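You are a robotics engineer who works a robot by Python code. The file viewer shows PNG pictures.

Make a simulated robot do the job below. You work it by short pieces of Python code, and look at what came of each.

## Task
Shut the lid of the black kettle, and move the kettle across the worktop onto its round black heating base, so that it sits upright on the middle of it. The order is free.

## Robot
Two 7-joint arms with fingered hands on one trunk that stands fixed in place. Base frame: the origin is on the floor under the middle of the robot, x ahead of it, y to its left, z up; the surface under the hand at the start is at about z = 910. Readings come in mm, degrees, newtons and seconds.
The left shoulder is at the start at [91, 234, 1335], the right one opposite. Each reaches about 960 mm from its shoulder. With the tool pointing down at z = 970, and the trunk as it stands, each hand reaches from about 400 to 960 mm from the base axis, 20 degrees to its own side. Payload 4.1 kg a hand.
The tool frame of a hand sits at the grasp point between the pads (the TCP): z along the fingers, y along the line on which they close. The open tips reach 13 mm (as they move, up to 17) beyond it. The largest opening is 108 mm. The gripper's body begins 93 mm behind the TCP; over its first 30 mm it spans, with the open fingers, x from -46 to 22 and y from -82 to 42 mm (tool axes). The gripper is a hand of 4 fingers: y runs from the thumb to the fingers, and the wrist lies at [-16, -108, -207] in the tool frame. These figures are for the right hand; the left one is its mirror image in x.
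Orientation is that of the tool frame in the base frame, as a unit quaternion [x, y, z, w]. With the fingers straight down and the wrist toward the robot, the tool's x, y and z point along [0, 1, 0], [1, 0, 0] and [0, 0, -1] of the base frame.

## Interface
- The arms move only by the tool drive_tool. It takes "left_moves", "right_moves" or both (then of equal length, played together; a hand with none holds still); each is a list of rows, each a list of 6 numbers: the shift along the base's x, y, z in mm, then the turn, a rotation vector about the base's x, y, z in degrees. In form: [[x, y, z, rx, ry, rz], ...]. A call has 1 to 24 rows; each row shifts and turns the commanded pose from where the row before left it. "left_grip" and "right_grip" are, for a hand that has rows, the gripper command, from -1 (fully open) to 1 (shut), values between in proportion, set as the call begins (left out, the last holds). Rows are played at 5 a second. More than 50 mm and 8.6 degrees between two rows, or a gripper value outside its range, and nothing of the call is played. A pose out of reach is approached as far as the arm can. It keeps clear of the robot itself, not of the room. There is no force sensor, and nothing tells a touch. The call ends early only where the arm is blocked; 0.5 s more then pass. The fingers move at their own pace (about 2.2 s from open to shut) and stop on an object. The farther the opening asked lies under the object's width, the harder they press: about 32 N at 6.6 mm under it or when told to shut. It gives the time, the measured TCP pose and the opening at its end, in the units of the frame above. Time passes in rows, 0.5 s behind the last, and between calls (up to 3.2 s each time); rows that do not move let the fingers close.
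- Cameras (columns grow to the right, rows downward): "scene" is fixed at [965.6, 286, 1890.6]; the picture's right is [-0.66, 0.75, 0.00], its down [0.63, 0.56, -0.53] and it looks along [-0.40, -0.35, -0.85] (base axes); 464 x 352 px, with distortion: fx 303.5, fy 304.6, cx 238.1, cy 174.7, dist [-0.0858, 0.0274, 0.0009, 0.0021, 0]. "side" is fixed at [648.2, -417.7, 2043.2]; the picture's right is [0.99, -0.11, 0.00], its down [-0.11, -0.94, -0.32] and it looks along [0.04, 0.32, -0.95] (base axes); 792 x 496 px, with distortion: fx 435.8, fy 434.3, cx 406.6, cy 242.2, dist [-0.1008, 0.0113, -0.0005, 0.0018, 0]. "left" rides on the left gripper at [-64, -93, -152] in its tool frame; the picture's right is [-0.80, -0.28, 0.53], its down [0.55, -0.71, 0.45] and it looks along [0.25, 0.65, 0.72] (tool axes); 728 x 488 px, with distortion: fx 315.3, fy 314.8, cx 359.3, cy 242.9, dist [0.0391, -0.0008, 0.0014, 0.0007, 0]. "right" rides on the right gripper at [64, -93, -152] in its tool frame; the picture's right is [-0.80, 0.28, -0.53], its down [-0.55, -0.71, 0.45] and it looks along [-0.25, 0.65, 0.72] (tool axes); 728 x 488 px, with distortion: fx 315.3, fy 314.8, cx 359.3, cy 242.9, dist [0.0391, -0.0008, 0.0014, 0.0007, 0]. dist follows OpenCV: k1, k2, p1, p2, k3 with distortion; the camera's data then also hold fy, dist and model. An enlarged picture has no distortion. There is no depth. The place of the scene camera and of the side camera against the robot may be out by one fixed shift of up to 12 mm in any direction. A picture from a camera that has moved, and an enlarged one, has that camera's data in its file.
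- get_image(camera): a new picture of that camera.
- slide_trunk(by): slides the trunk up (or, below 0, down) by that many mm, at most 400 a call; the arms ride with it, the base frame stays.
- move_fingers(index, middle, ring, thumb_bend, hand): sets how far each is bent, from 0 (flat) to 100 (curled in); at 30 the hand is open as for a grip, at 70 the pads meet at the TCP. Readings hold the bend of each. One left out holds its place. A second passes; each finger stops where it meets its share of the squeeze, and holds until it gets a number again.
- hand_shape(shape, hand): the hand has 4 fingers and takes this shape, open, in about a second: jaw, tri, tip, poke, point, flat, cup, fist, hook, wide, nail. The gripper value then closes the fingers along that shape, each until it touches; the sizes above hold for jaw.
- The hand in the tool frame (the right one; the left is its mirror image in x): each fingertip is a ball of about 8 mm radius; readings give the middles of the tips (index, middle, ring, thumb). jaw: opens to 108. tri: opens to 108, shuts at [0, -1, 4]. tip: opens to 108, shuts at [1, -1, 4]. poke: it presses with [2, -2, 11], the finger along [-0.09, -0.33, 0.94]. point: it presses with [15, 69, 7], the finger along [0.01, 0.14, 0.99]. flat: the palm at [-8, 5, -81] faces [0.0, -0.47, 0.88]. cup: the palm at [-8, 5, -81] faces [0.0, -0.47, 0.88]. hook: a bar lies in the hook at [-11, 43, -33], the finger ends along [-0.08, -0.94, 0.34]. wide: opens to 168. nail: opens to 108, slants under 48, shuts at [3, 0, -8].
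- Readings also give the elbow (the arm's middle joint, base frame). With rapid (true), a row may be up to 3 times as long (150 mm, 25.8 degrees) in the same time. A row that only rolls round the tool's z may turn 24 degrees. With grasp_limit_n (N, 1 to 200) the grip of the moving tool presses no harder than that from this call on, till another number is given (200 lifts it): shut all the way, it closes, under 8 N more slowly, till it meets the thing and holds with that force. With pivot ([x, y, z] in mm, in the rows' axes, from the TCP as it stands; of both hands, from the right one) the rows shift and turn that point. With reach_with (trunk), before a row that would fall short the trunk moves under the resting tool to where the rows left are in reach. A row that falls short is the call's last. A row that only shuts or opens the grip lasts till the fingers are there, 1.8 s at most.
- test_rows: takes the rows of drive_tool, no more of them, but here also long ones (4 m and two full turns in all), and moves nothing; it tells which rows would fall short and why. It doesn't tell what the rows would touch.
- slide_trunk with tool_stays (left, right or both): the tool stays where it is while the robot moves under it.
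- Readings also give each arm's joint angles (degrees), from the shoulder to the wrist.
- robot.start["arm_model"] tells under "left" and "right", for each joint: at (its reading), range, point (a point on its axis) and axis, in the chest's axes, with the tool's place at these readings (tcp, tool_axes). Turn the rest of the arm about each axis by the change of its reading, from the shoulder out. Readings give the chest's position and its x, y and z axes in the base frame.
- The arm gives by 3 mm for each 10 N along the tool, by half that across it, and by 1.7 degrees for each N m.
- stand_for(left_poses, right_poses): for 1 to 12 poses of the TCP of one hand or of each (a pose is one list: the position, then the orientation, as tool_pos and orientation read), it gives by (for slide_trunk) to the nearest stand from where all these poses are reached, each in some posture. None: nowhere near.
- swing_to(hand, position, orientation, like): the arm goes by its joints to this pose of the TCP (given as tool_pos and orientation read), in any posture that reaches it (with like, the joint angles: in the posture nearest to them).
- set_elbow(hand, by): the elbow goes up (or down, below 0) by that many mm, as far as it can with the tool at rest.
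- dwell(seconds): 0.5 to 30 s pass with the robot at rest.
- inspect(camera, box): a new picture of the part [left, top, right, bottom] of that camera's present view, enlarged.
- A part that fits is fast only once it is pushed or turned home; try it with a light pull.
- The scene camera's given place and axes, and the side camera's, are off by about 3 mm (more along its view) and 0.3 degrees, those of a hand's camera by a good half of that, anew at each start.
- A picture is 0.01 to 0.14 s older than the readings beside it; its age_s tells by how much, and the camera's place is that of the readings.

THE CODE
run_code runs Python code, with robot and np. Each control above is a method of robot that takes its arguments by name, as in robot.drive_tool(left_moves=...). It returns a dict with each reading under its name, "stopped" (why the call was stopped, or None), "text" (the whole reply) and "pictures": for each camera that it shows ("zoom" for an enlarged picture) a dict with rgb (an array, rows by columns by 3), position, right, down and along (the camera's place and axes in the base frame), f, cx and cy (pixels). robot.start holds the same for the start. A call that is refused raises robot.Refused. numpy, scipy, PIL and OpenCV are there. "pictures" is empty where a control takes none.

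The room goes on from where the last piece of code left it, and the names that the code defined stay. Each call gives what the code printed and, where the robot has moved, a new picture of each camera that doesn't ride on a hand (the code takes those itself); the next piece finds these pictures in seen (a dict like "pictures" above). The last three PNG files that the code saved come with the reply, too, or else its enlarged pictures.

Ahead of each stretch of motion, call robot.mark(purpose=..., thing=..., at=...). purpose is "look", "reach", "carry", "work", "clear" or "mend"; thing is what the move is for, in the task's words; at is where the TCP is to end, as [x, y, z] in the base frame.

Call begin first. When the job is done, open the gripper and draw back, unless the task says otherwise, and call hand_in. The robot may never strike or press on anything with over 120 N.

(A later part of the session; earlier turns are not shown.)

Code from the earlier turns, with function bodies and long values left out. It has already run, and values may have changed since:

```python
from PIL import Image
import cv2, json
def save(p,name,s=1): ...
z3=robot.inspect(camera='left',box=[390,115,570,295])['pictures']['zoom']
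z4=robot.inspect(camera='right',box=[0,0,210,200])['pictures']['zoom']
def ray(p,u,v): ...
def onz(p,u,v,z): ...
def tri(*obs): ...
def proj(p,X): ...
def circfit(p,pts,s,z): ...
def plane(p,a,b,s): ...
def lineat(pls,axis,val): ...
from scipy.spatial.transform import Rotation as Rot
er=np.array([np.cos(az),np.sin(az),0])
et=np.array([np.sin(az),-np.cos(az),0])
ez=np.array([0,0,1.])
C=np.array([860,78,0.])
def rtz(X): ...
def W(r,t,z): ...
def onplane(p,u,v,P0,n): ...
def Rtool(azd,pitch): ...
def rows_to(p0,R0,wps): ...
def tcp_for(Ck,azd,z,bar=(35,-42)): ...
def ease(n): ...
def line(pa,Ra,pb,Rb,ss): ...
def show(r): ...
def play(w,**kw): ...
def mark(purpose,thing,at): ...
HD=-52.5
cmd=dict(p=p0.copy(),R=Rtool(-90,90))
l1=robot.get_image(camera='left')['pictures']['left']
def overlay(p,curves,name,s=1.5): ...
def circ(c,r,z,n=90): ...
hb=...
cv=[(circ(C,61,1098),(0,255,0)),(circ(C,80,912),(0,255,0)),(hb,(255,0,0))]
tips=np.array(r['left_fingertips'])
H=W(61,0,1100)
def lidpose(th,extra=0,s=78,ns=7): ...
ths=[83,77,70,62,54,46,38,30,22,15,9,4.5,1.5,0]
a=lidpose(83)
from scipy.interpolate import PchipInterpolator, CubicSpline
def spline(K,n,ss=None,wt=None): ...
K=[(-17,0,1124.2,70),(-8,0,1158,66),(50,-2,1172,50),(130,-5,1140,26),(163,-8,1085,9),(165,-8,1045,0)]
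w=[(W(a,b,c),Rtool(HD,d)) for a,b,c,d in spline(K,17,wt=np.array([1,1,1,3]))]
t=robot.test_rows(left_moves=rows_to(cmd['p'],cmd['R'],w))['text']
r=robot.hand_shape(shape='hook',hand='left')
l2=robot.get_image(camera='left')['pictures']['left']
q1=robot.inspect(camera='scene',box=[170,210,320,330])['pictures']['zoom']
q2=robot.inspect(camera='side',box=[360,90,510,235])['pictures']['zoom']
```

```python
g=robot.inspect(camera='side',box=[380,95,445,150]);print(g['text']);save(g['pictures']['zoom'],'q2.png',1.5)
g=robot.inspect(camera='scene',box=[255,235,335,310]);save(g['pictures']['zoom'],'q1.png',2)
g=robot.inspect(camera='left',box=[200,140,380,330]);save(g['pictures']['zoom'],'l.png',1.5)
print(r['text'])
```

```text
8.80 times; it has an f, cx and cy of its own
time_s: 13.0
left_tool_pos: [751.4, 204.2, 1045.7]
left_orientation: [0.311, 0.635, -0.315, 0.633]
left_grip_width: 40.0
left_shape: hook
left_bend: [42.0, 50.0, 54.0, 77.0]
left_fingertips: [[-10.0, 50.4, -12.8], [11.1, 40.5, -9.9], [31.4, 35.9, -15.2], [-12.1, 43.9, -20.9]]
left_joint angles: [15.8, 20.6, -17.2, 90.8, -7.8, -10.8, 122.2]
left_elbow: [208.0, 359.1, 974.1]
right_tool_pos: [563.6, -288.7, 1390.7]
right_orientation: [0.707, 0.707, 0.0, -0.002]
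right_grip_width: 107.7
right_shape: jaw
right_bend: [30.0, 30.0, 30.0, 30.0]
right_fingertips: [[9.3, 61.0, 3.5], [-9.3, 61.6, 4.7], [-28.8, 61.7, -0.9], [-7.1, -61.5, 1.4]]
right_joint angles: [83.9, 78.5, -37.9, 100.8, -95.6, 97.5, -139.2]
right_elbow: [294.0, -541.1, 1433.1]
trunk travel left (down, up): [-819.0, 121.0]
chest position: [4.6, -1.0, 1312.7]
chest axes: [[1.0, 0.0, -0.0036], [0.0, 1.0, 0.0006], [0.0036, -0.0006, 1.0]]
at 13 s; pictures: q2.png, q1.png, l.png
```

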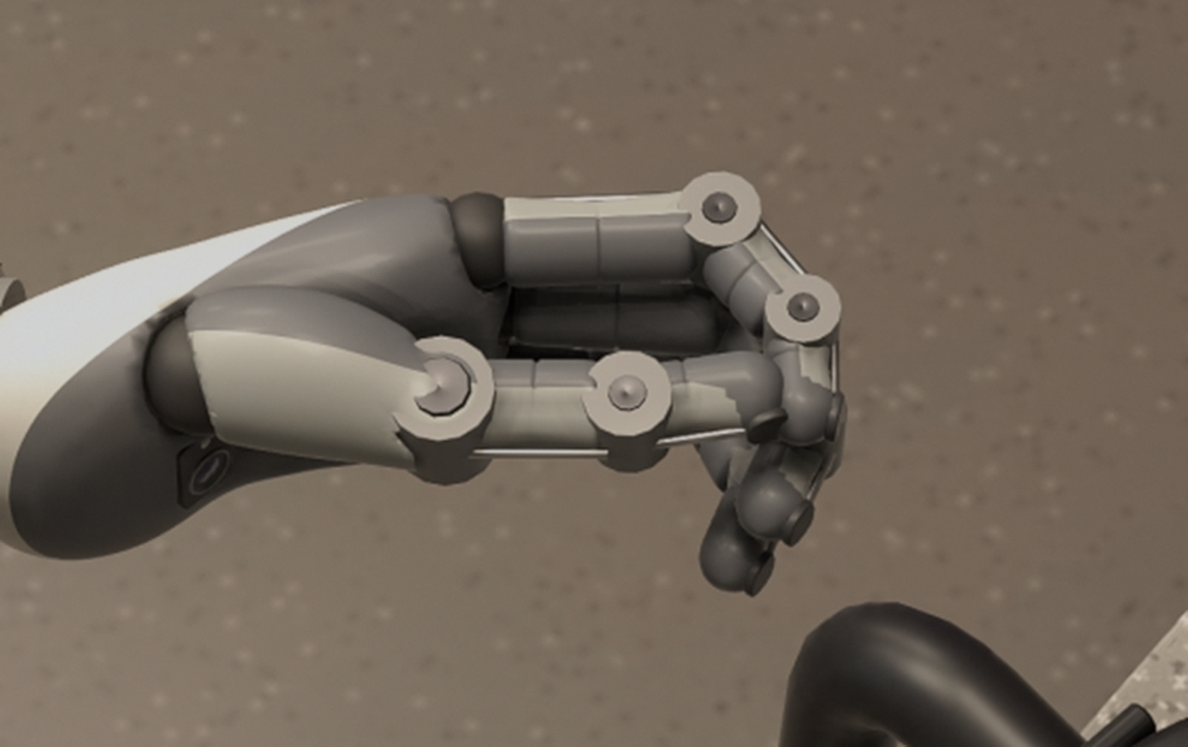

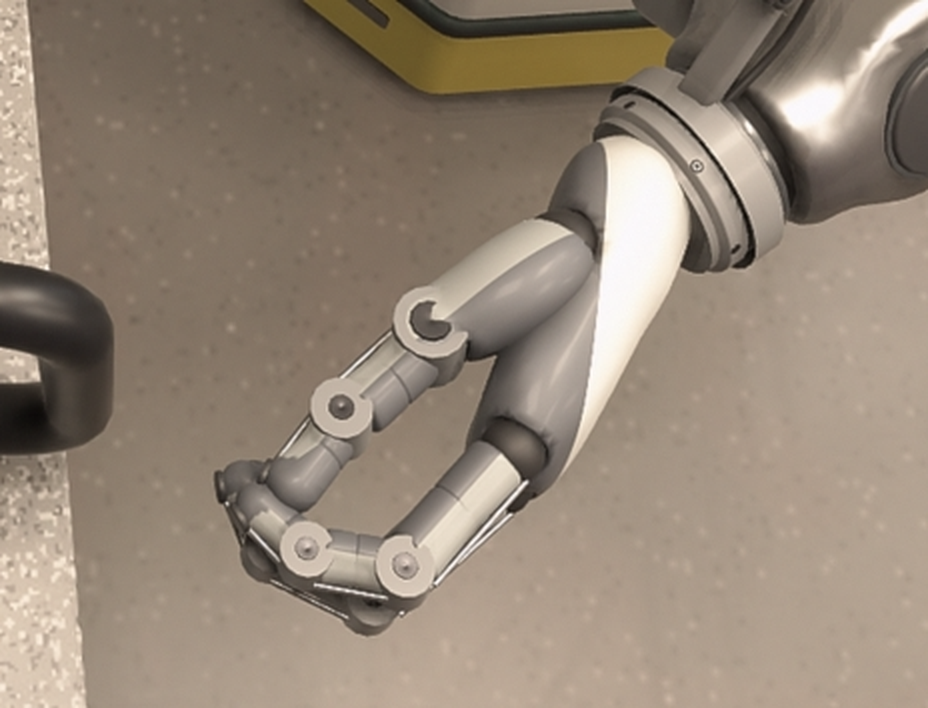

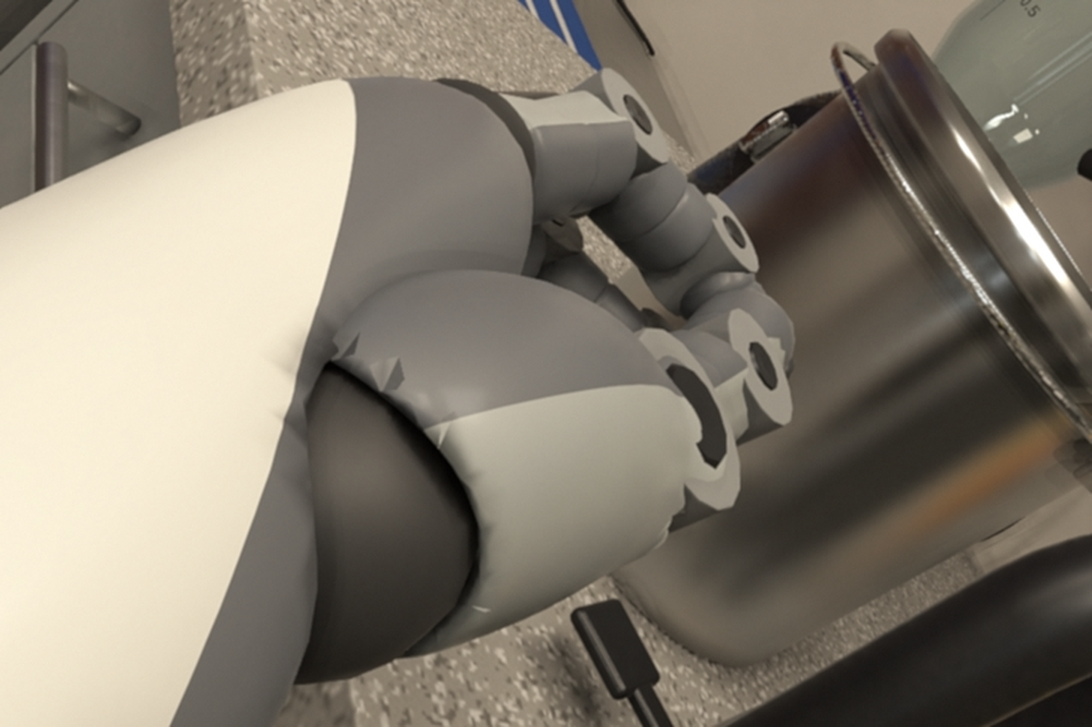

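```python
r=robot.move_fingers(thumb_bend=35,hand='left');show(r)
h2=robot.inspect(camera='side',box=[380,95,460,175])['pictures']['zoom'];save(h2,'q2.png',1.5)
h1=robot.inspect(camera='scene',box=[225,235,335,310])['pictures']['zoom'];save(h1,'q1.png',2)
l2=robot.get_image(camera='left')['pictures']['left'];overlay(l2,cv,'l.png',2)
```

```text
stopped None t 14.3
left_tool_pos [751.4, 204.3, 1045.6]
left_orientation [0.311, 0.635, -0.315, 0.633]
left_grip_width 63.4
left_bend [55.0, 52.0, 57.0, 35.0]
left_fingertips [[-9.8, 37.6, -16.1], [10.7, 40.2, -11.3], [31.1, 33.2, -16.3], [4.3, -35.9, 6.3]]
left_joint angles [15.8, 20.6, -17.2, 90.8, -7.8, -10.7, 122.2]
left_elbow [208.0, 359.1, 974.1]
chest position [4.6, -1.0, 1312.7]
err [-1.8  0.3  0.6] [-0.2  0.3 -0.1] rtz [ 166.3   -9.3 1045.6]
at 14 s; pictures: scene, side, q2.png, q1.png, l.png
```

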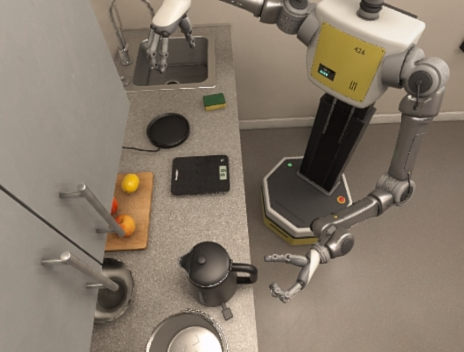

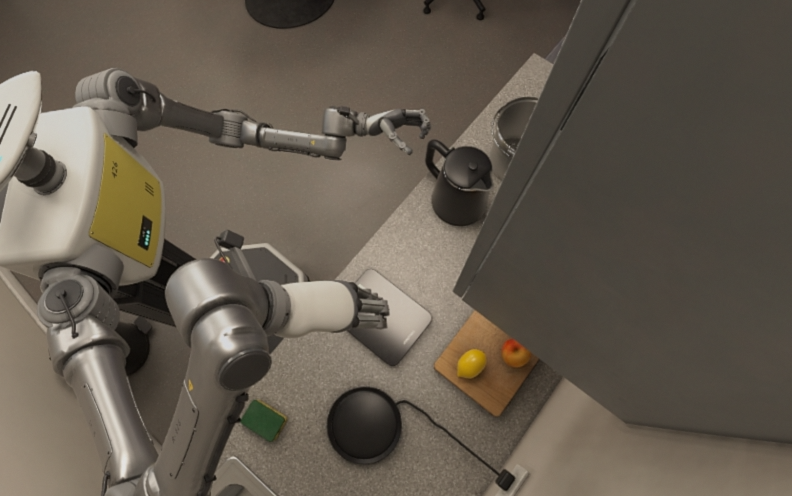

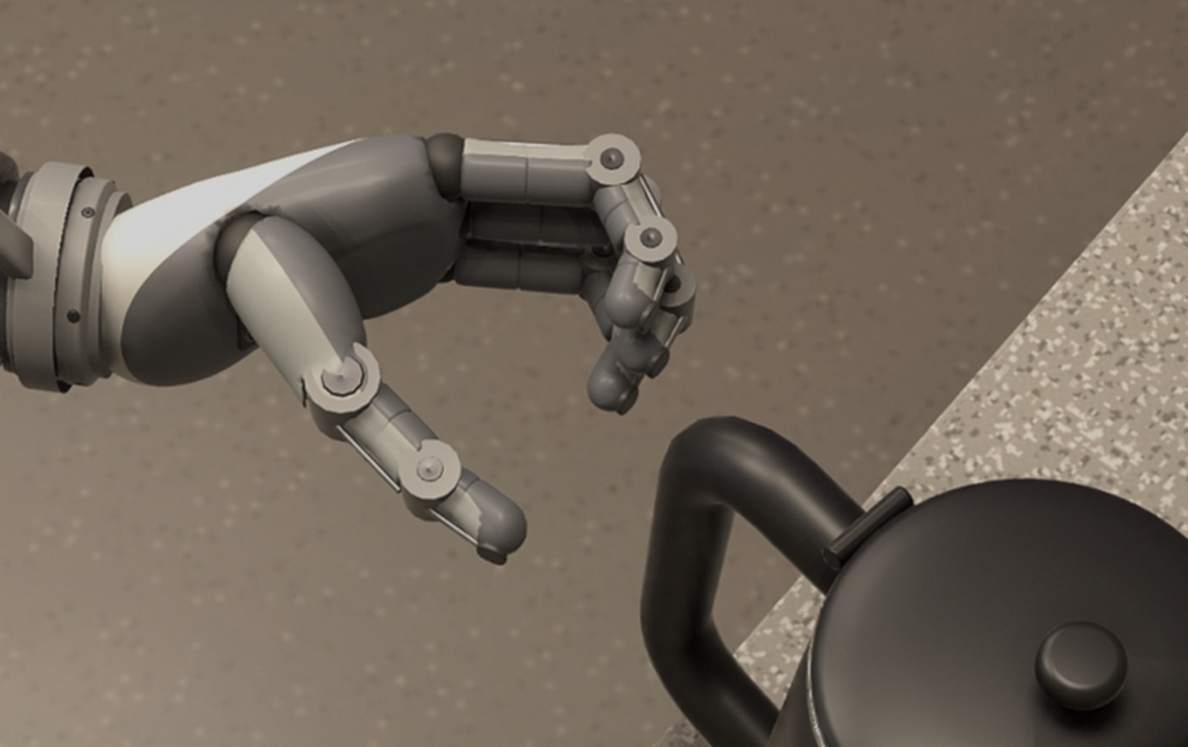

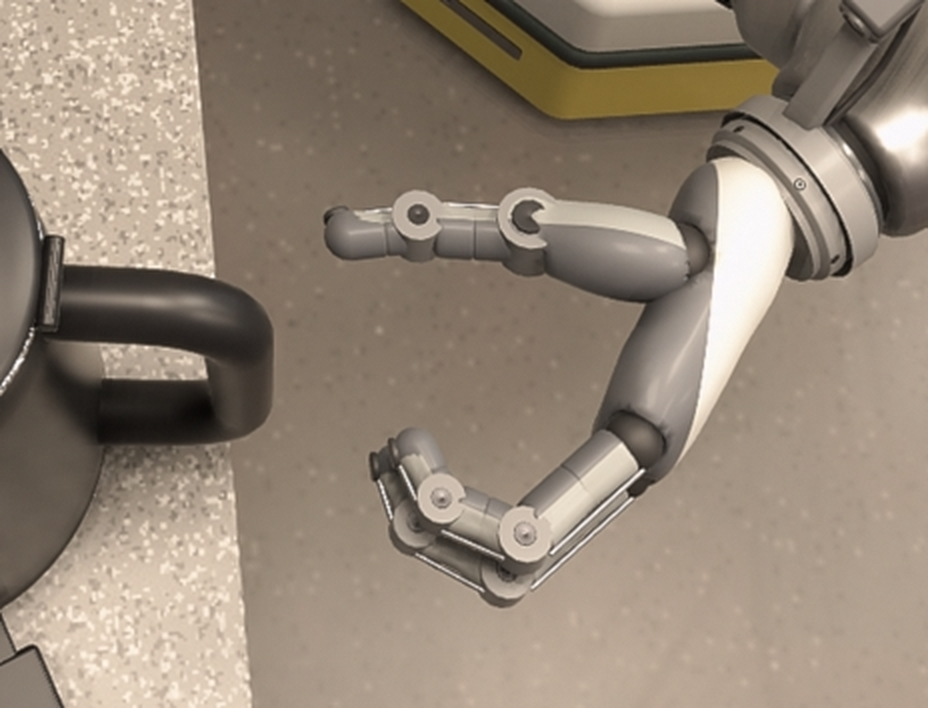

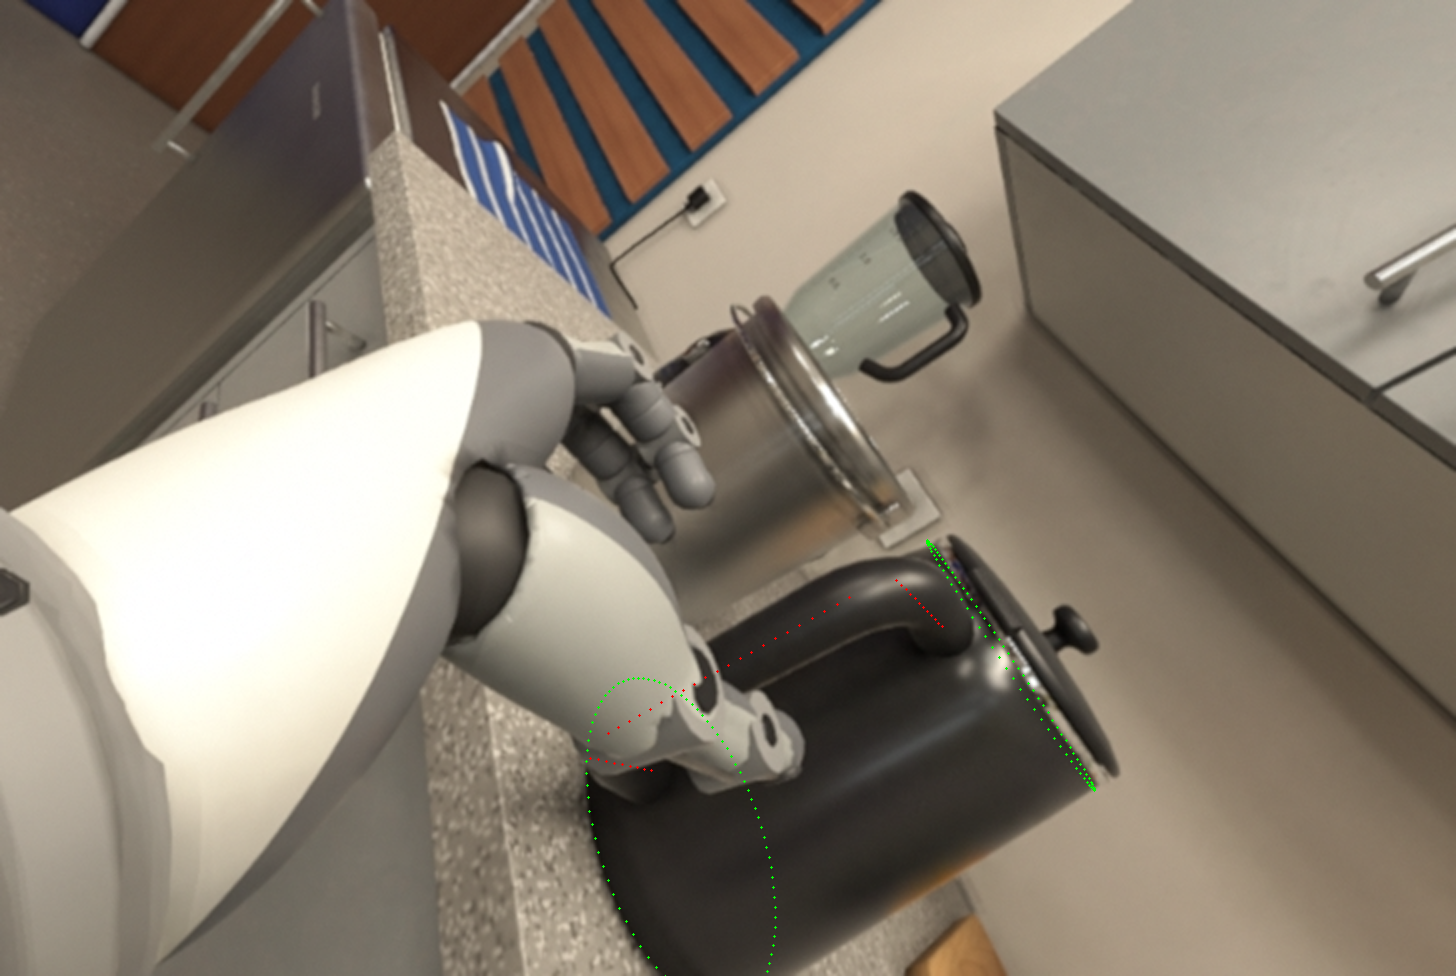

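```python
def totool(X,r): return Rot.from_quat(r['left_orientation']).inv().apply(np.array(X)-np.array(r['left_tool_pos'])).round(1)
for n,a,b in [('idx tip',(415,450),(628,303)),('idx DIP',(441,497),(651,238)),('idx PIP',(524,532),(612,159)),('idx MCP',(632,440),(445,165)),('th tip',(348,235),(497,525)),('th IP',(418,213),(430,468)),('th MP',(527,214),(342,378)),('th base',(695,250),(235,240))]:
    X,e=tri((h1,a[0]/2,a[1]/2),(h2,b[0]/1.5,b[1]/1.5));print(n,totool(X,r),e)
for n,(u,v),z in [('palm',(595,430),1050),('palm',(605,385),1050),('palm',(625,335),1050),('palm',(645,303),1050),('prox',(560,462),1055),('prox',(520,497),1055),('thenar',(600,297),1048),('thenar',(550,268),1048)]:
    print(n,totool(onz(h1,u/2,v/2,z),r))
for n,(u,v),z in [('palm low',(365,317),1010),('palm low',(420,297),1010),('palm low',(455,265),1010),('ring prox',(470,285),1015),('ring prox',(575,293),1015),('heel',(165,386),1020),('heel',(240,355),1020)]:
    print(n,totool(onz(h2,u/1.5,v/1.5,z),r))
print('bar',totool(W(124.3,0,1045),r))
print('bar edges l2',[rtz(onplane(l2,u/2,v/2,C,et)) for u,v in[(770,600),(790,668),(870,558),(880,625)]])
```

```text
idx tip [ -7.7  31.6 -17.3] [1.8, 1.8]
idx DIP [-16.5  47.3 -24.5] [2.0, 2.0]
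idx PIP [-19.7  56.4 -50. ] [2.0, 2.0]
idx MCP [-11.2  24.3 -86.3] [1.8, 1.8]
th tip [  6.3 -40.7   4. ] [1.2, 1.2]
th IP [ -4.7 -46.4 -18.3] [1.5, 1.5]
th MP [-11.  -46.8 -54.3] [1.4, 1.4]
th base [ -12.3  -38.1 -109.2] [1.8, 1.8]
palm [ -4.5  19.7 -77.3]
palm [ -4.4   5.2 -81. ]
palm [ -4.3 -11.4 -88.1]
palm [ -4.3 -22.4 -95.2]
prox [ -9.6  31.6 -65. ]
prox [ -9.7  43.2 -52.1]
thenar [ -2.2 -23.9 -80.7]
thenar [ -2.2 -32.4 -64.2]
palm low [ 35.6  -6.8 -86.5]
palm low [ 35.5  10.  -80. ]
palm low [ 35.4  25.5 -80.9]
ring prox [ 30.5  21.5 -70.2]
ring prox [ 30.3  42.4 -46.2]
heel [  26.   -70.4 -105.3]
heel [ 25.9 -47.1 -97.7]
bar [ 0.5  9.3 42. ]
bar edges l2 [array([ 148.1,   -0. , 1051.7]), array([  97.1,    0. , 1031.5]), array([ 138.4,   -0. , 1084.9]), array([  91. ,    0. , 1069.3])]
at 14 s; pictures: none, as the robot has not moved
```

```python
gp=W(124.3-61-1,-10+1.3,1048)
mark('reach','handle of the black kettle',gp)
r=robot.move_fingers(thumb_bend=22,hand='left');print(r['left_fingertips'],r['left_bend'])
th=np.array(r['left_fingertips'][3]); print('thumb to axis',np.hypot(th[1]-10,th[2]-63))
assert np.hypot(th[1]-10,th[2]-63)>80
K=[(165,-8,1045),(135,-2,1047),(100,-1,1048),(80,-3,1048),tuple(rtz(gp))]
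w=[(W(*k),Rtool(HD,0)) for k in spline(K,9)]
r=play(w)
h2=robot.inspect(camera='side',box=[395,110,485,200])['pictures']['zoom'];save(h2,'q2.png',1.5)
h1=robot.inspect(camera='scene',box=[195,235,295,310])['pictures']['zoom'];save(h1,'q1.png',2)
l3=robot.get_image(camera='left')['pictures']['left'];overlay(l3,cv,'l.png',2)
```

```text
[[-9.8, 37.6, -16.1], [10.7, 40.2, -11.3], [31.1, 33.2, -16.3], [7.7, -69.0, -0.9]] [55.0, 52.0, 57.0, 32.0]
thumb to axis 101.60811975427949
rows 9 max 18.2 0.0
stopped None t 18.0
left_tool_pos [813.1, 120.8, 1048.9]
left_orientation [0.312, 0.635, -0.315, 0.633]
left_grip_width 93.2
left_bend [55.0, 52.0, 57.0, 32.0]
left_fingertips [[-9.8, 37.6, -16.1], [10.7, 40.2, -11.3], [31.1, 33.2, -16.3], [7.7, -69.0, -0.9]]
left_joint angles [25.4, 8.4, -14.8, 78.5, -11.3, -10.9, 116.4]
left_elbow [269.1, 272.9, 979.6]
chest position [4.9, -2.2, 1311.7]
err [-2.1 -1.3  0.9] [-0.1  0.3 -0.1] rtz [  62.5  -11.2 1048.9]
at 18 s; pictures: scene, side, q2.png, q1.png, l.png
```

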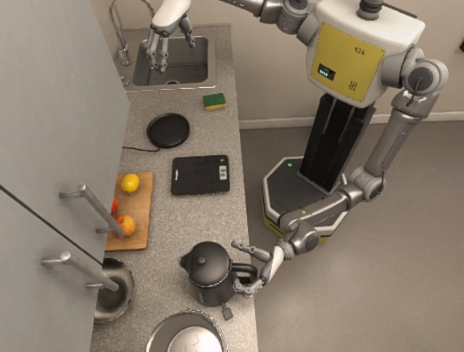

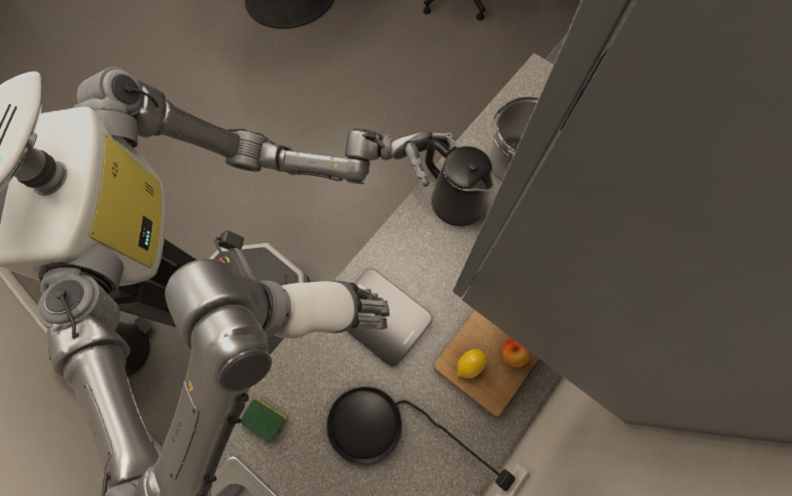

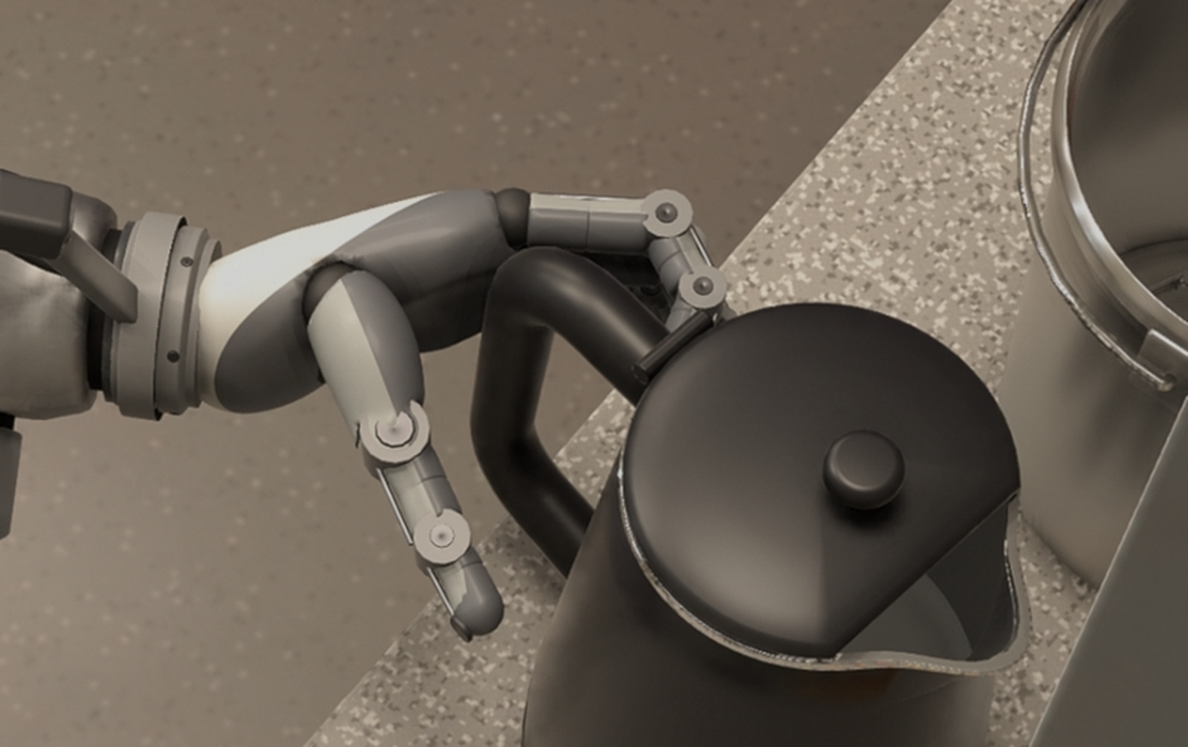

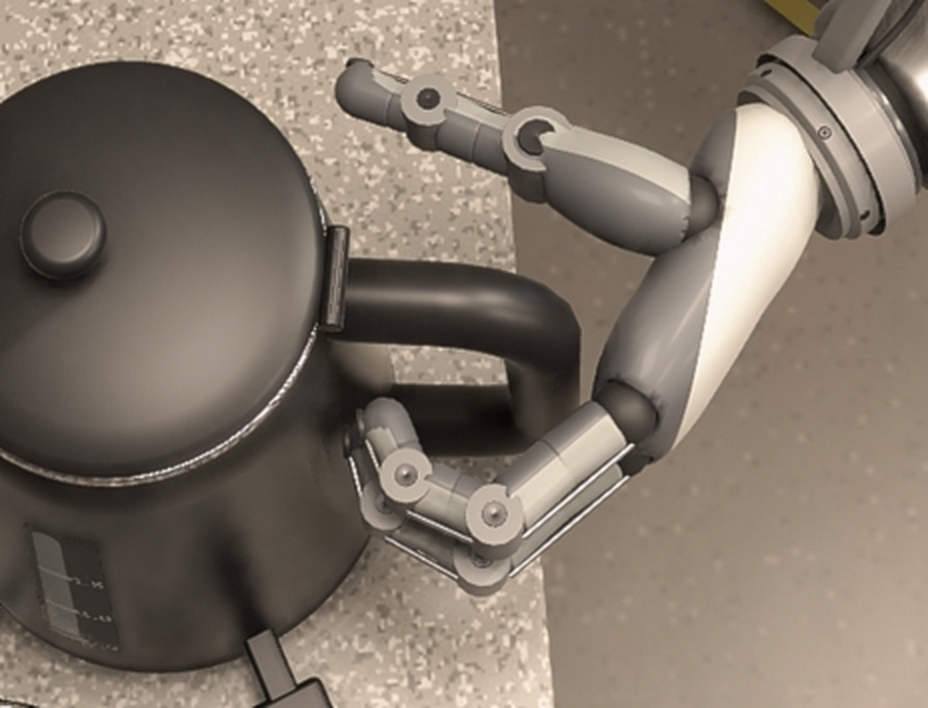

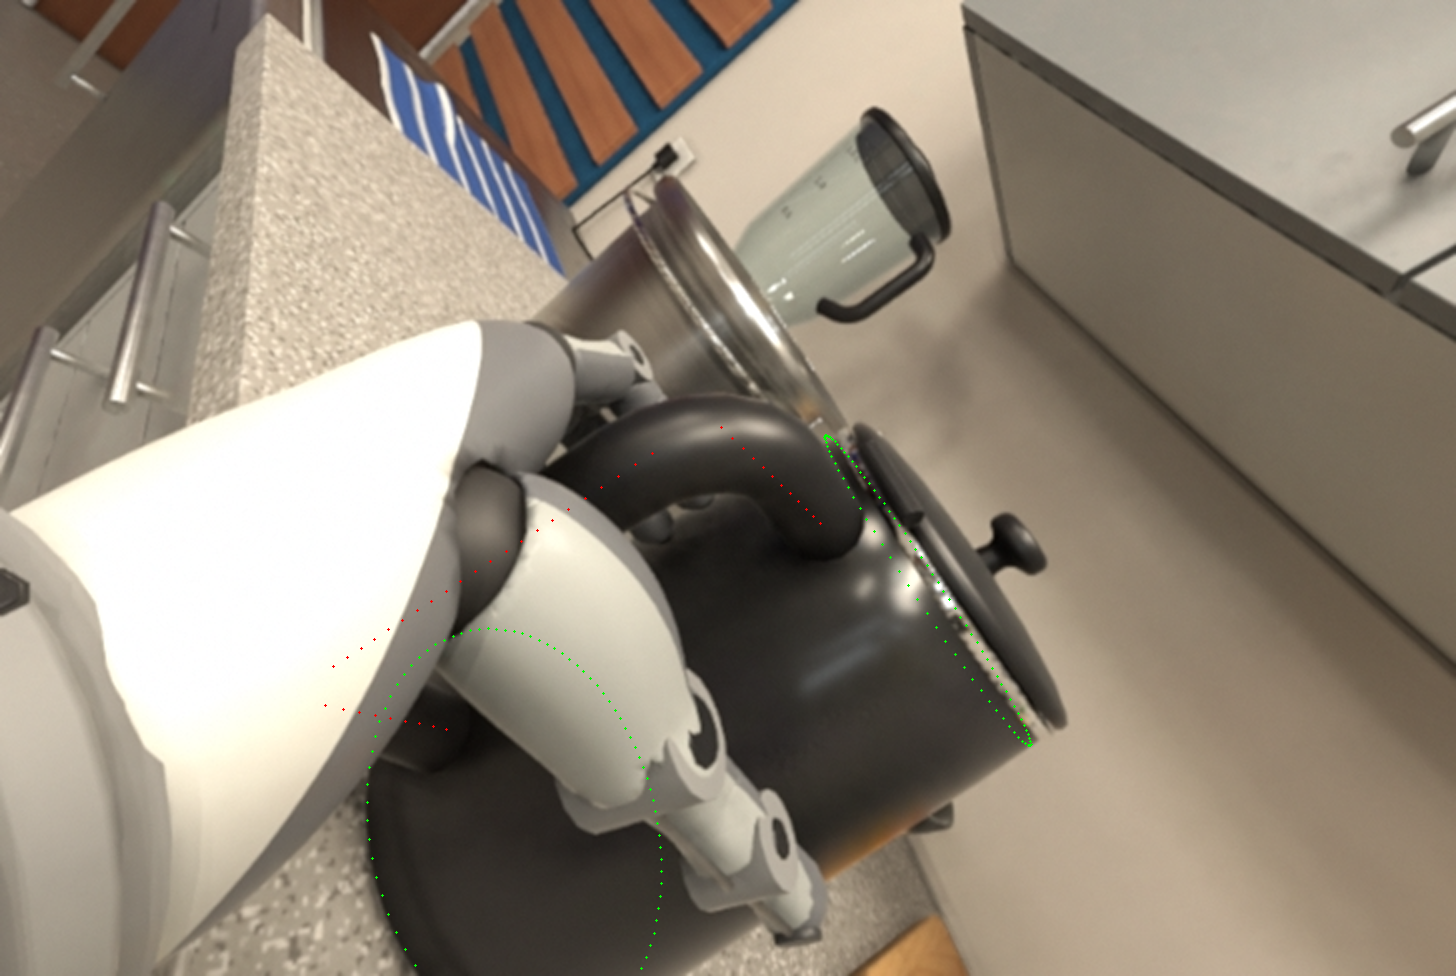

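```python
r=robot.move_fingers(index=100,middle=100,ring=100,hand='left');show(r)
h2=robot.inspect(camera='side',box=[395,110,505,230])['pictures']['zoom'];save(h2,'q2.png',1.5)
h1=robot.inspect(camera='scene',box=[175,230,295,325])['pictures']['zoom'];save(h1,'q1.png',2)
l4=robot.get_image(camera='left')['pictures']['left'];overlay(l4,cv,'l.png',2)
```

```text
stopped None t 19.2
left_tool_pos [813.5, 121.2, 1048.9]
left_orientation [0.311, 0.635, -0.315, 0.633]
left_grip_width 62.0
left_bend [82.0, 72.0, 83.0, 32.0]
left_fingertips [[-6.9, 1.3, -29.5], [12.0, 17.9, -13.0], [28.1, -3.3, -36.4], [7.9, -67.9, -1.5]]
left_joint angles [25.4, 8.4, -14.8, 78.5, -11.3, -10.8, 116.4]
left_elbow [267.2, 273.6, 981.2]
chest position [4.9, -2.1, 1311.7]
err [-1.7 -0.9  0.9] [-0.2  0.3 -0.1] rtz [  62.6  -10.6 1048.9]
at 19 s; pictures: scene, side, q2.png, q1.png, l.png
```

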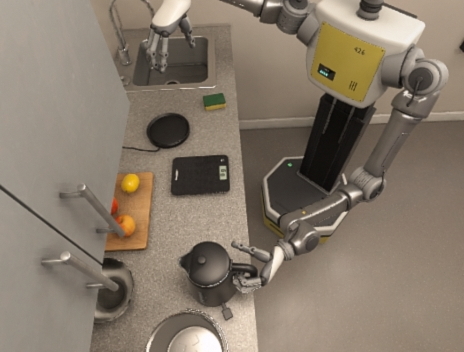

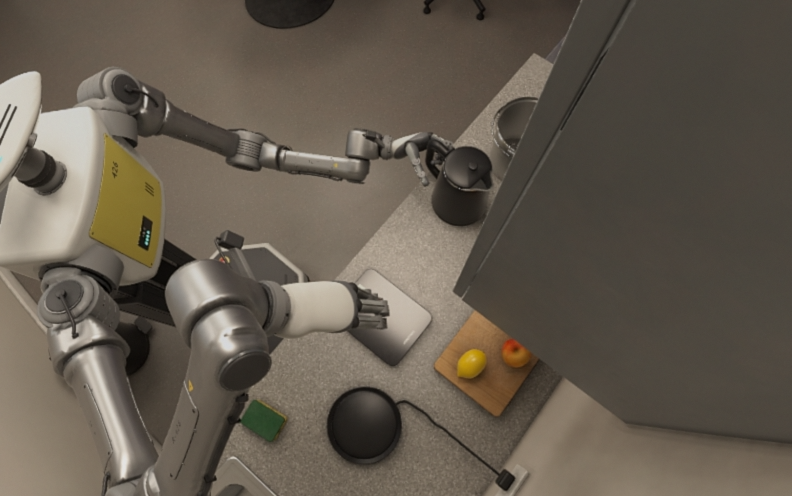

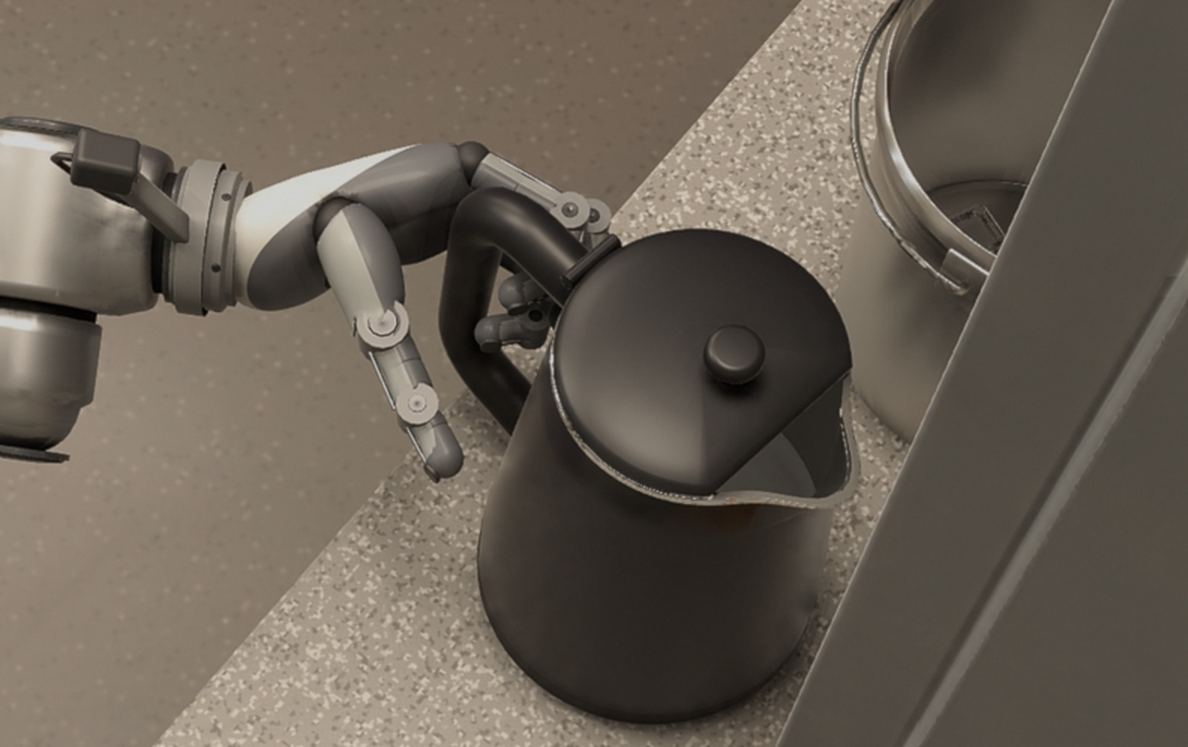

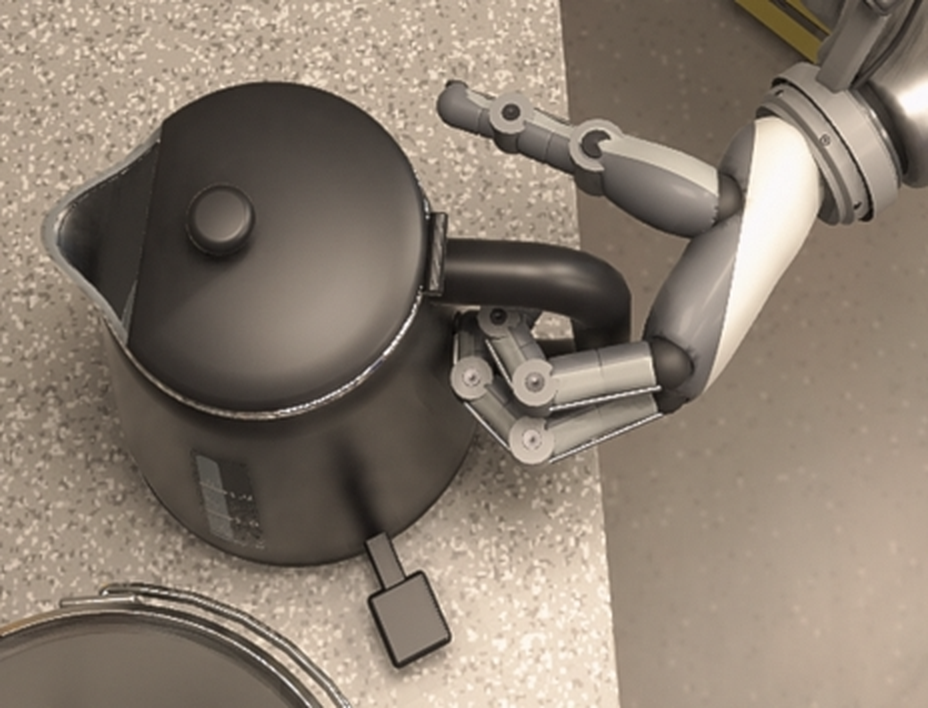

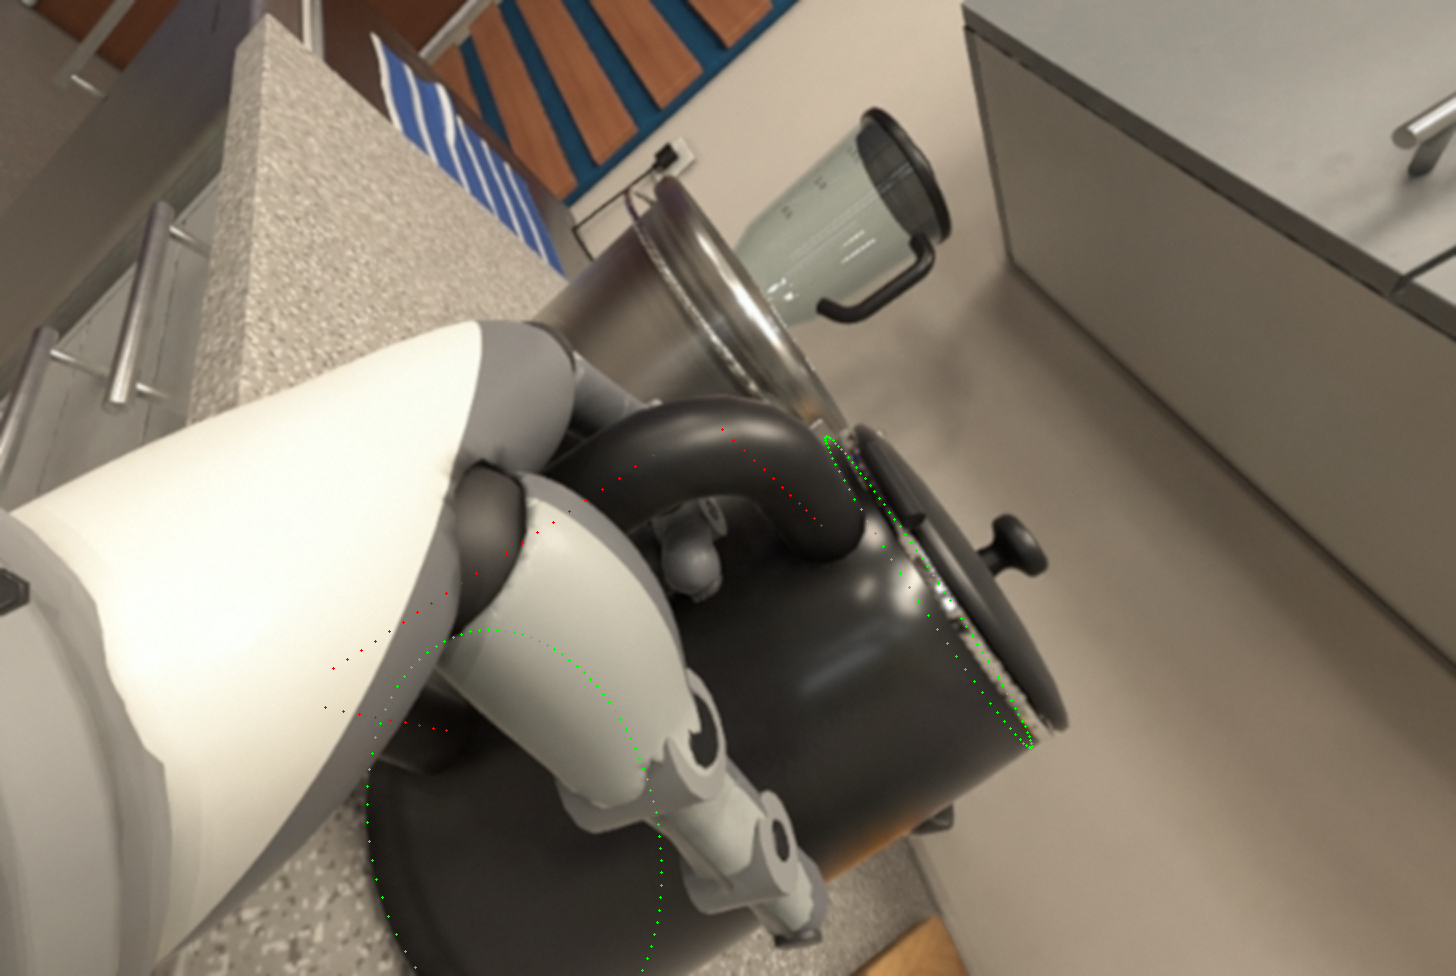

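```python
g=robot.inspect(camera='side',box=[405,120,475,190]);h2=g['pictures']['zoom'];save(h2,'q2.png',1.5);print(g.keys())
h1=robot.inspect(camera='scene',box=[215,245,285,305])['pictures']['zoom'];save(h1,'q1.png',2)
q1=robot.inspect(camera='right',box=[0,20,130,160])['pictures']['zoom'];save(q1,'r.png',1.5)
print(g.get('left_bend'),g.get('left_fingertips'),g.get('time_s'))
```

```text
dict_keys(['stopped', 'text', '6.98 times; it has an f, cx and cy of its own', 'pictures'])
None None None
at 19 s; pictures: q2.png, q1.png, r.png
```

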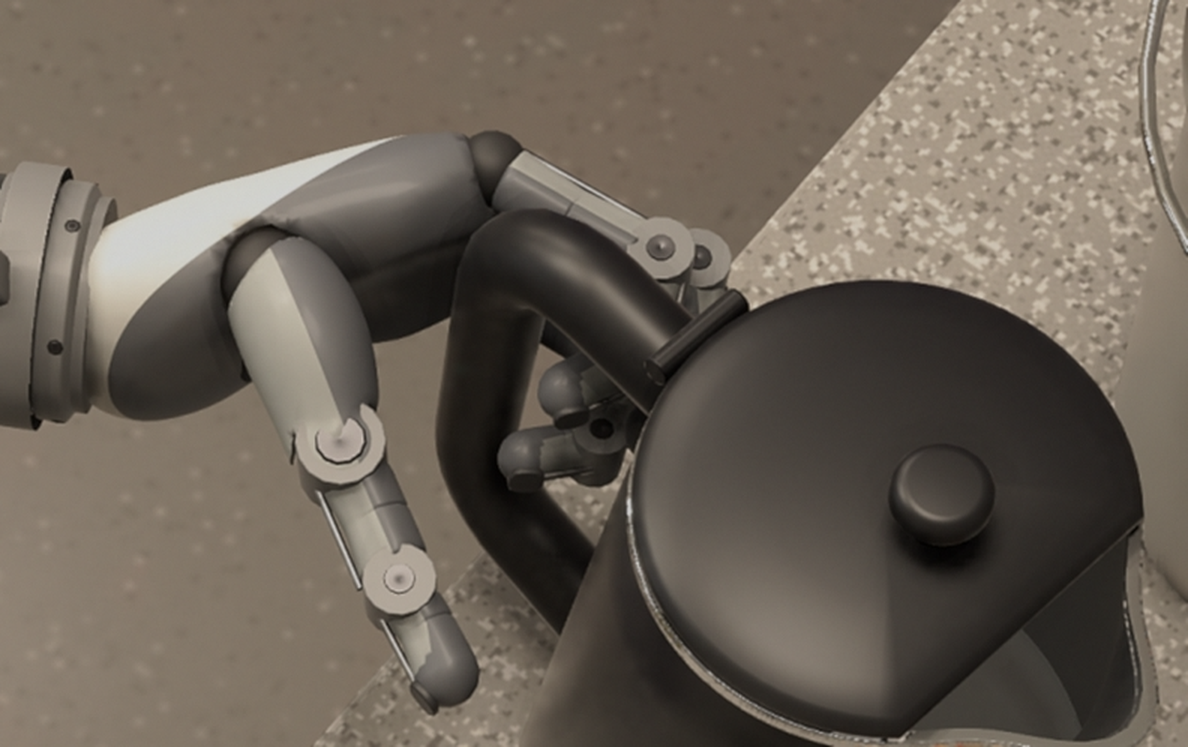

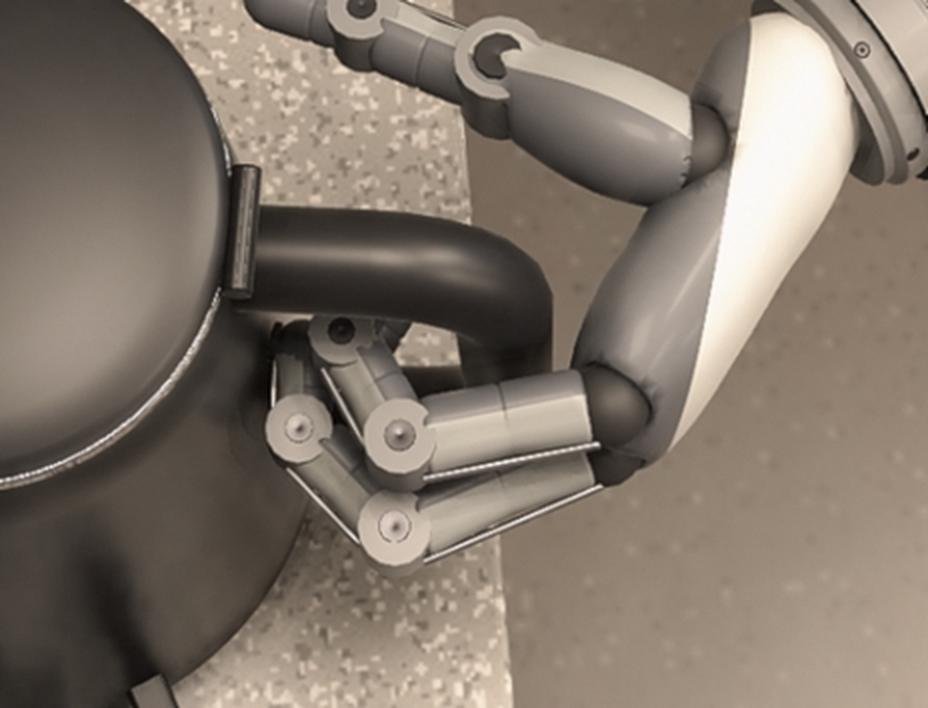

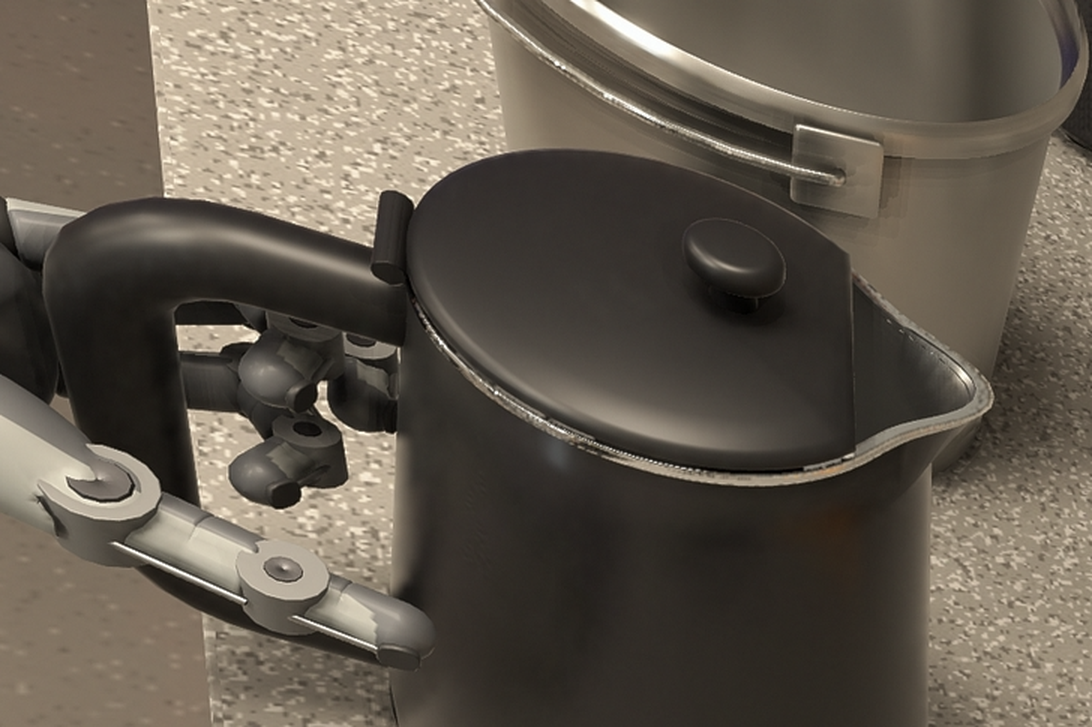

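```python
gp=cmd['p']+6*et
mark('reach','handle of the black kettle',gp)
r=play(line(cmd['p'],cmd['R'],gp,cmd['R'],[0.4,0.8,1,1]))
h2=robot.inspect(camera='side',box=[405,120,475,190])['pictures']['zoom'];save(h2,'q2.png',1.5)
h1=robot.inspect(camera='scene',box=[215,245,285,305])['pictures']['zoom'];save(h1,'q1.png',2)
q1=robot.inspect(camera='right',box=[0,20,130,160])['pictures']['zoom'];save(q1,'r.png',1.5)
```

```text
rows 4 max 2.4 0.0
stopped None t 20.5
left_tool_pos [817.0, 124.5, 1049.5]
left_orientation [0.314, 0.634, -0.311, 0.635]
left_grip_width 69.6
left_bend [99.0, 72.0, 100.0, 32.0]
left_fingertips [[-3.5, -11.1, -61.5], [12.0, 17.9, -13.0], [25.5, -11.6, -70.0], [7.9, -67.9, -1.5]]
left_joint angles [26.0, 8.5, -14.4, 77.1, -11.1, -9.7, 115.9]
left_elbow [274.7, 271.4, 985.9]
chest position [5.2, -1.3, 1311.1]
err [-2.9 -1.3  1.5] [ 0.2 -0.2  0.1] rtz [  63.1   -5.8 1049.5]
at 20 s; pictures: scene, side, q2.png, q1.png, r.png
```

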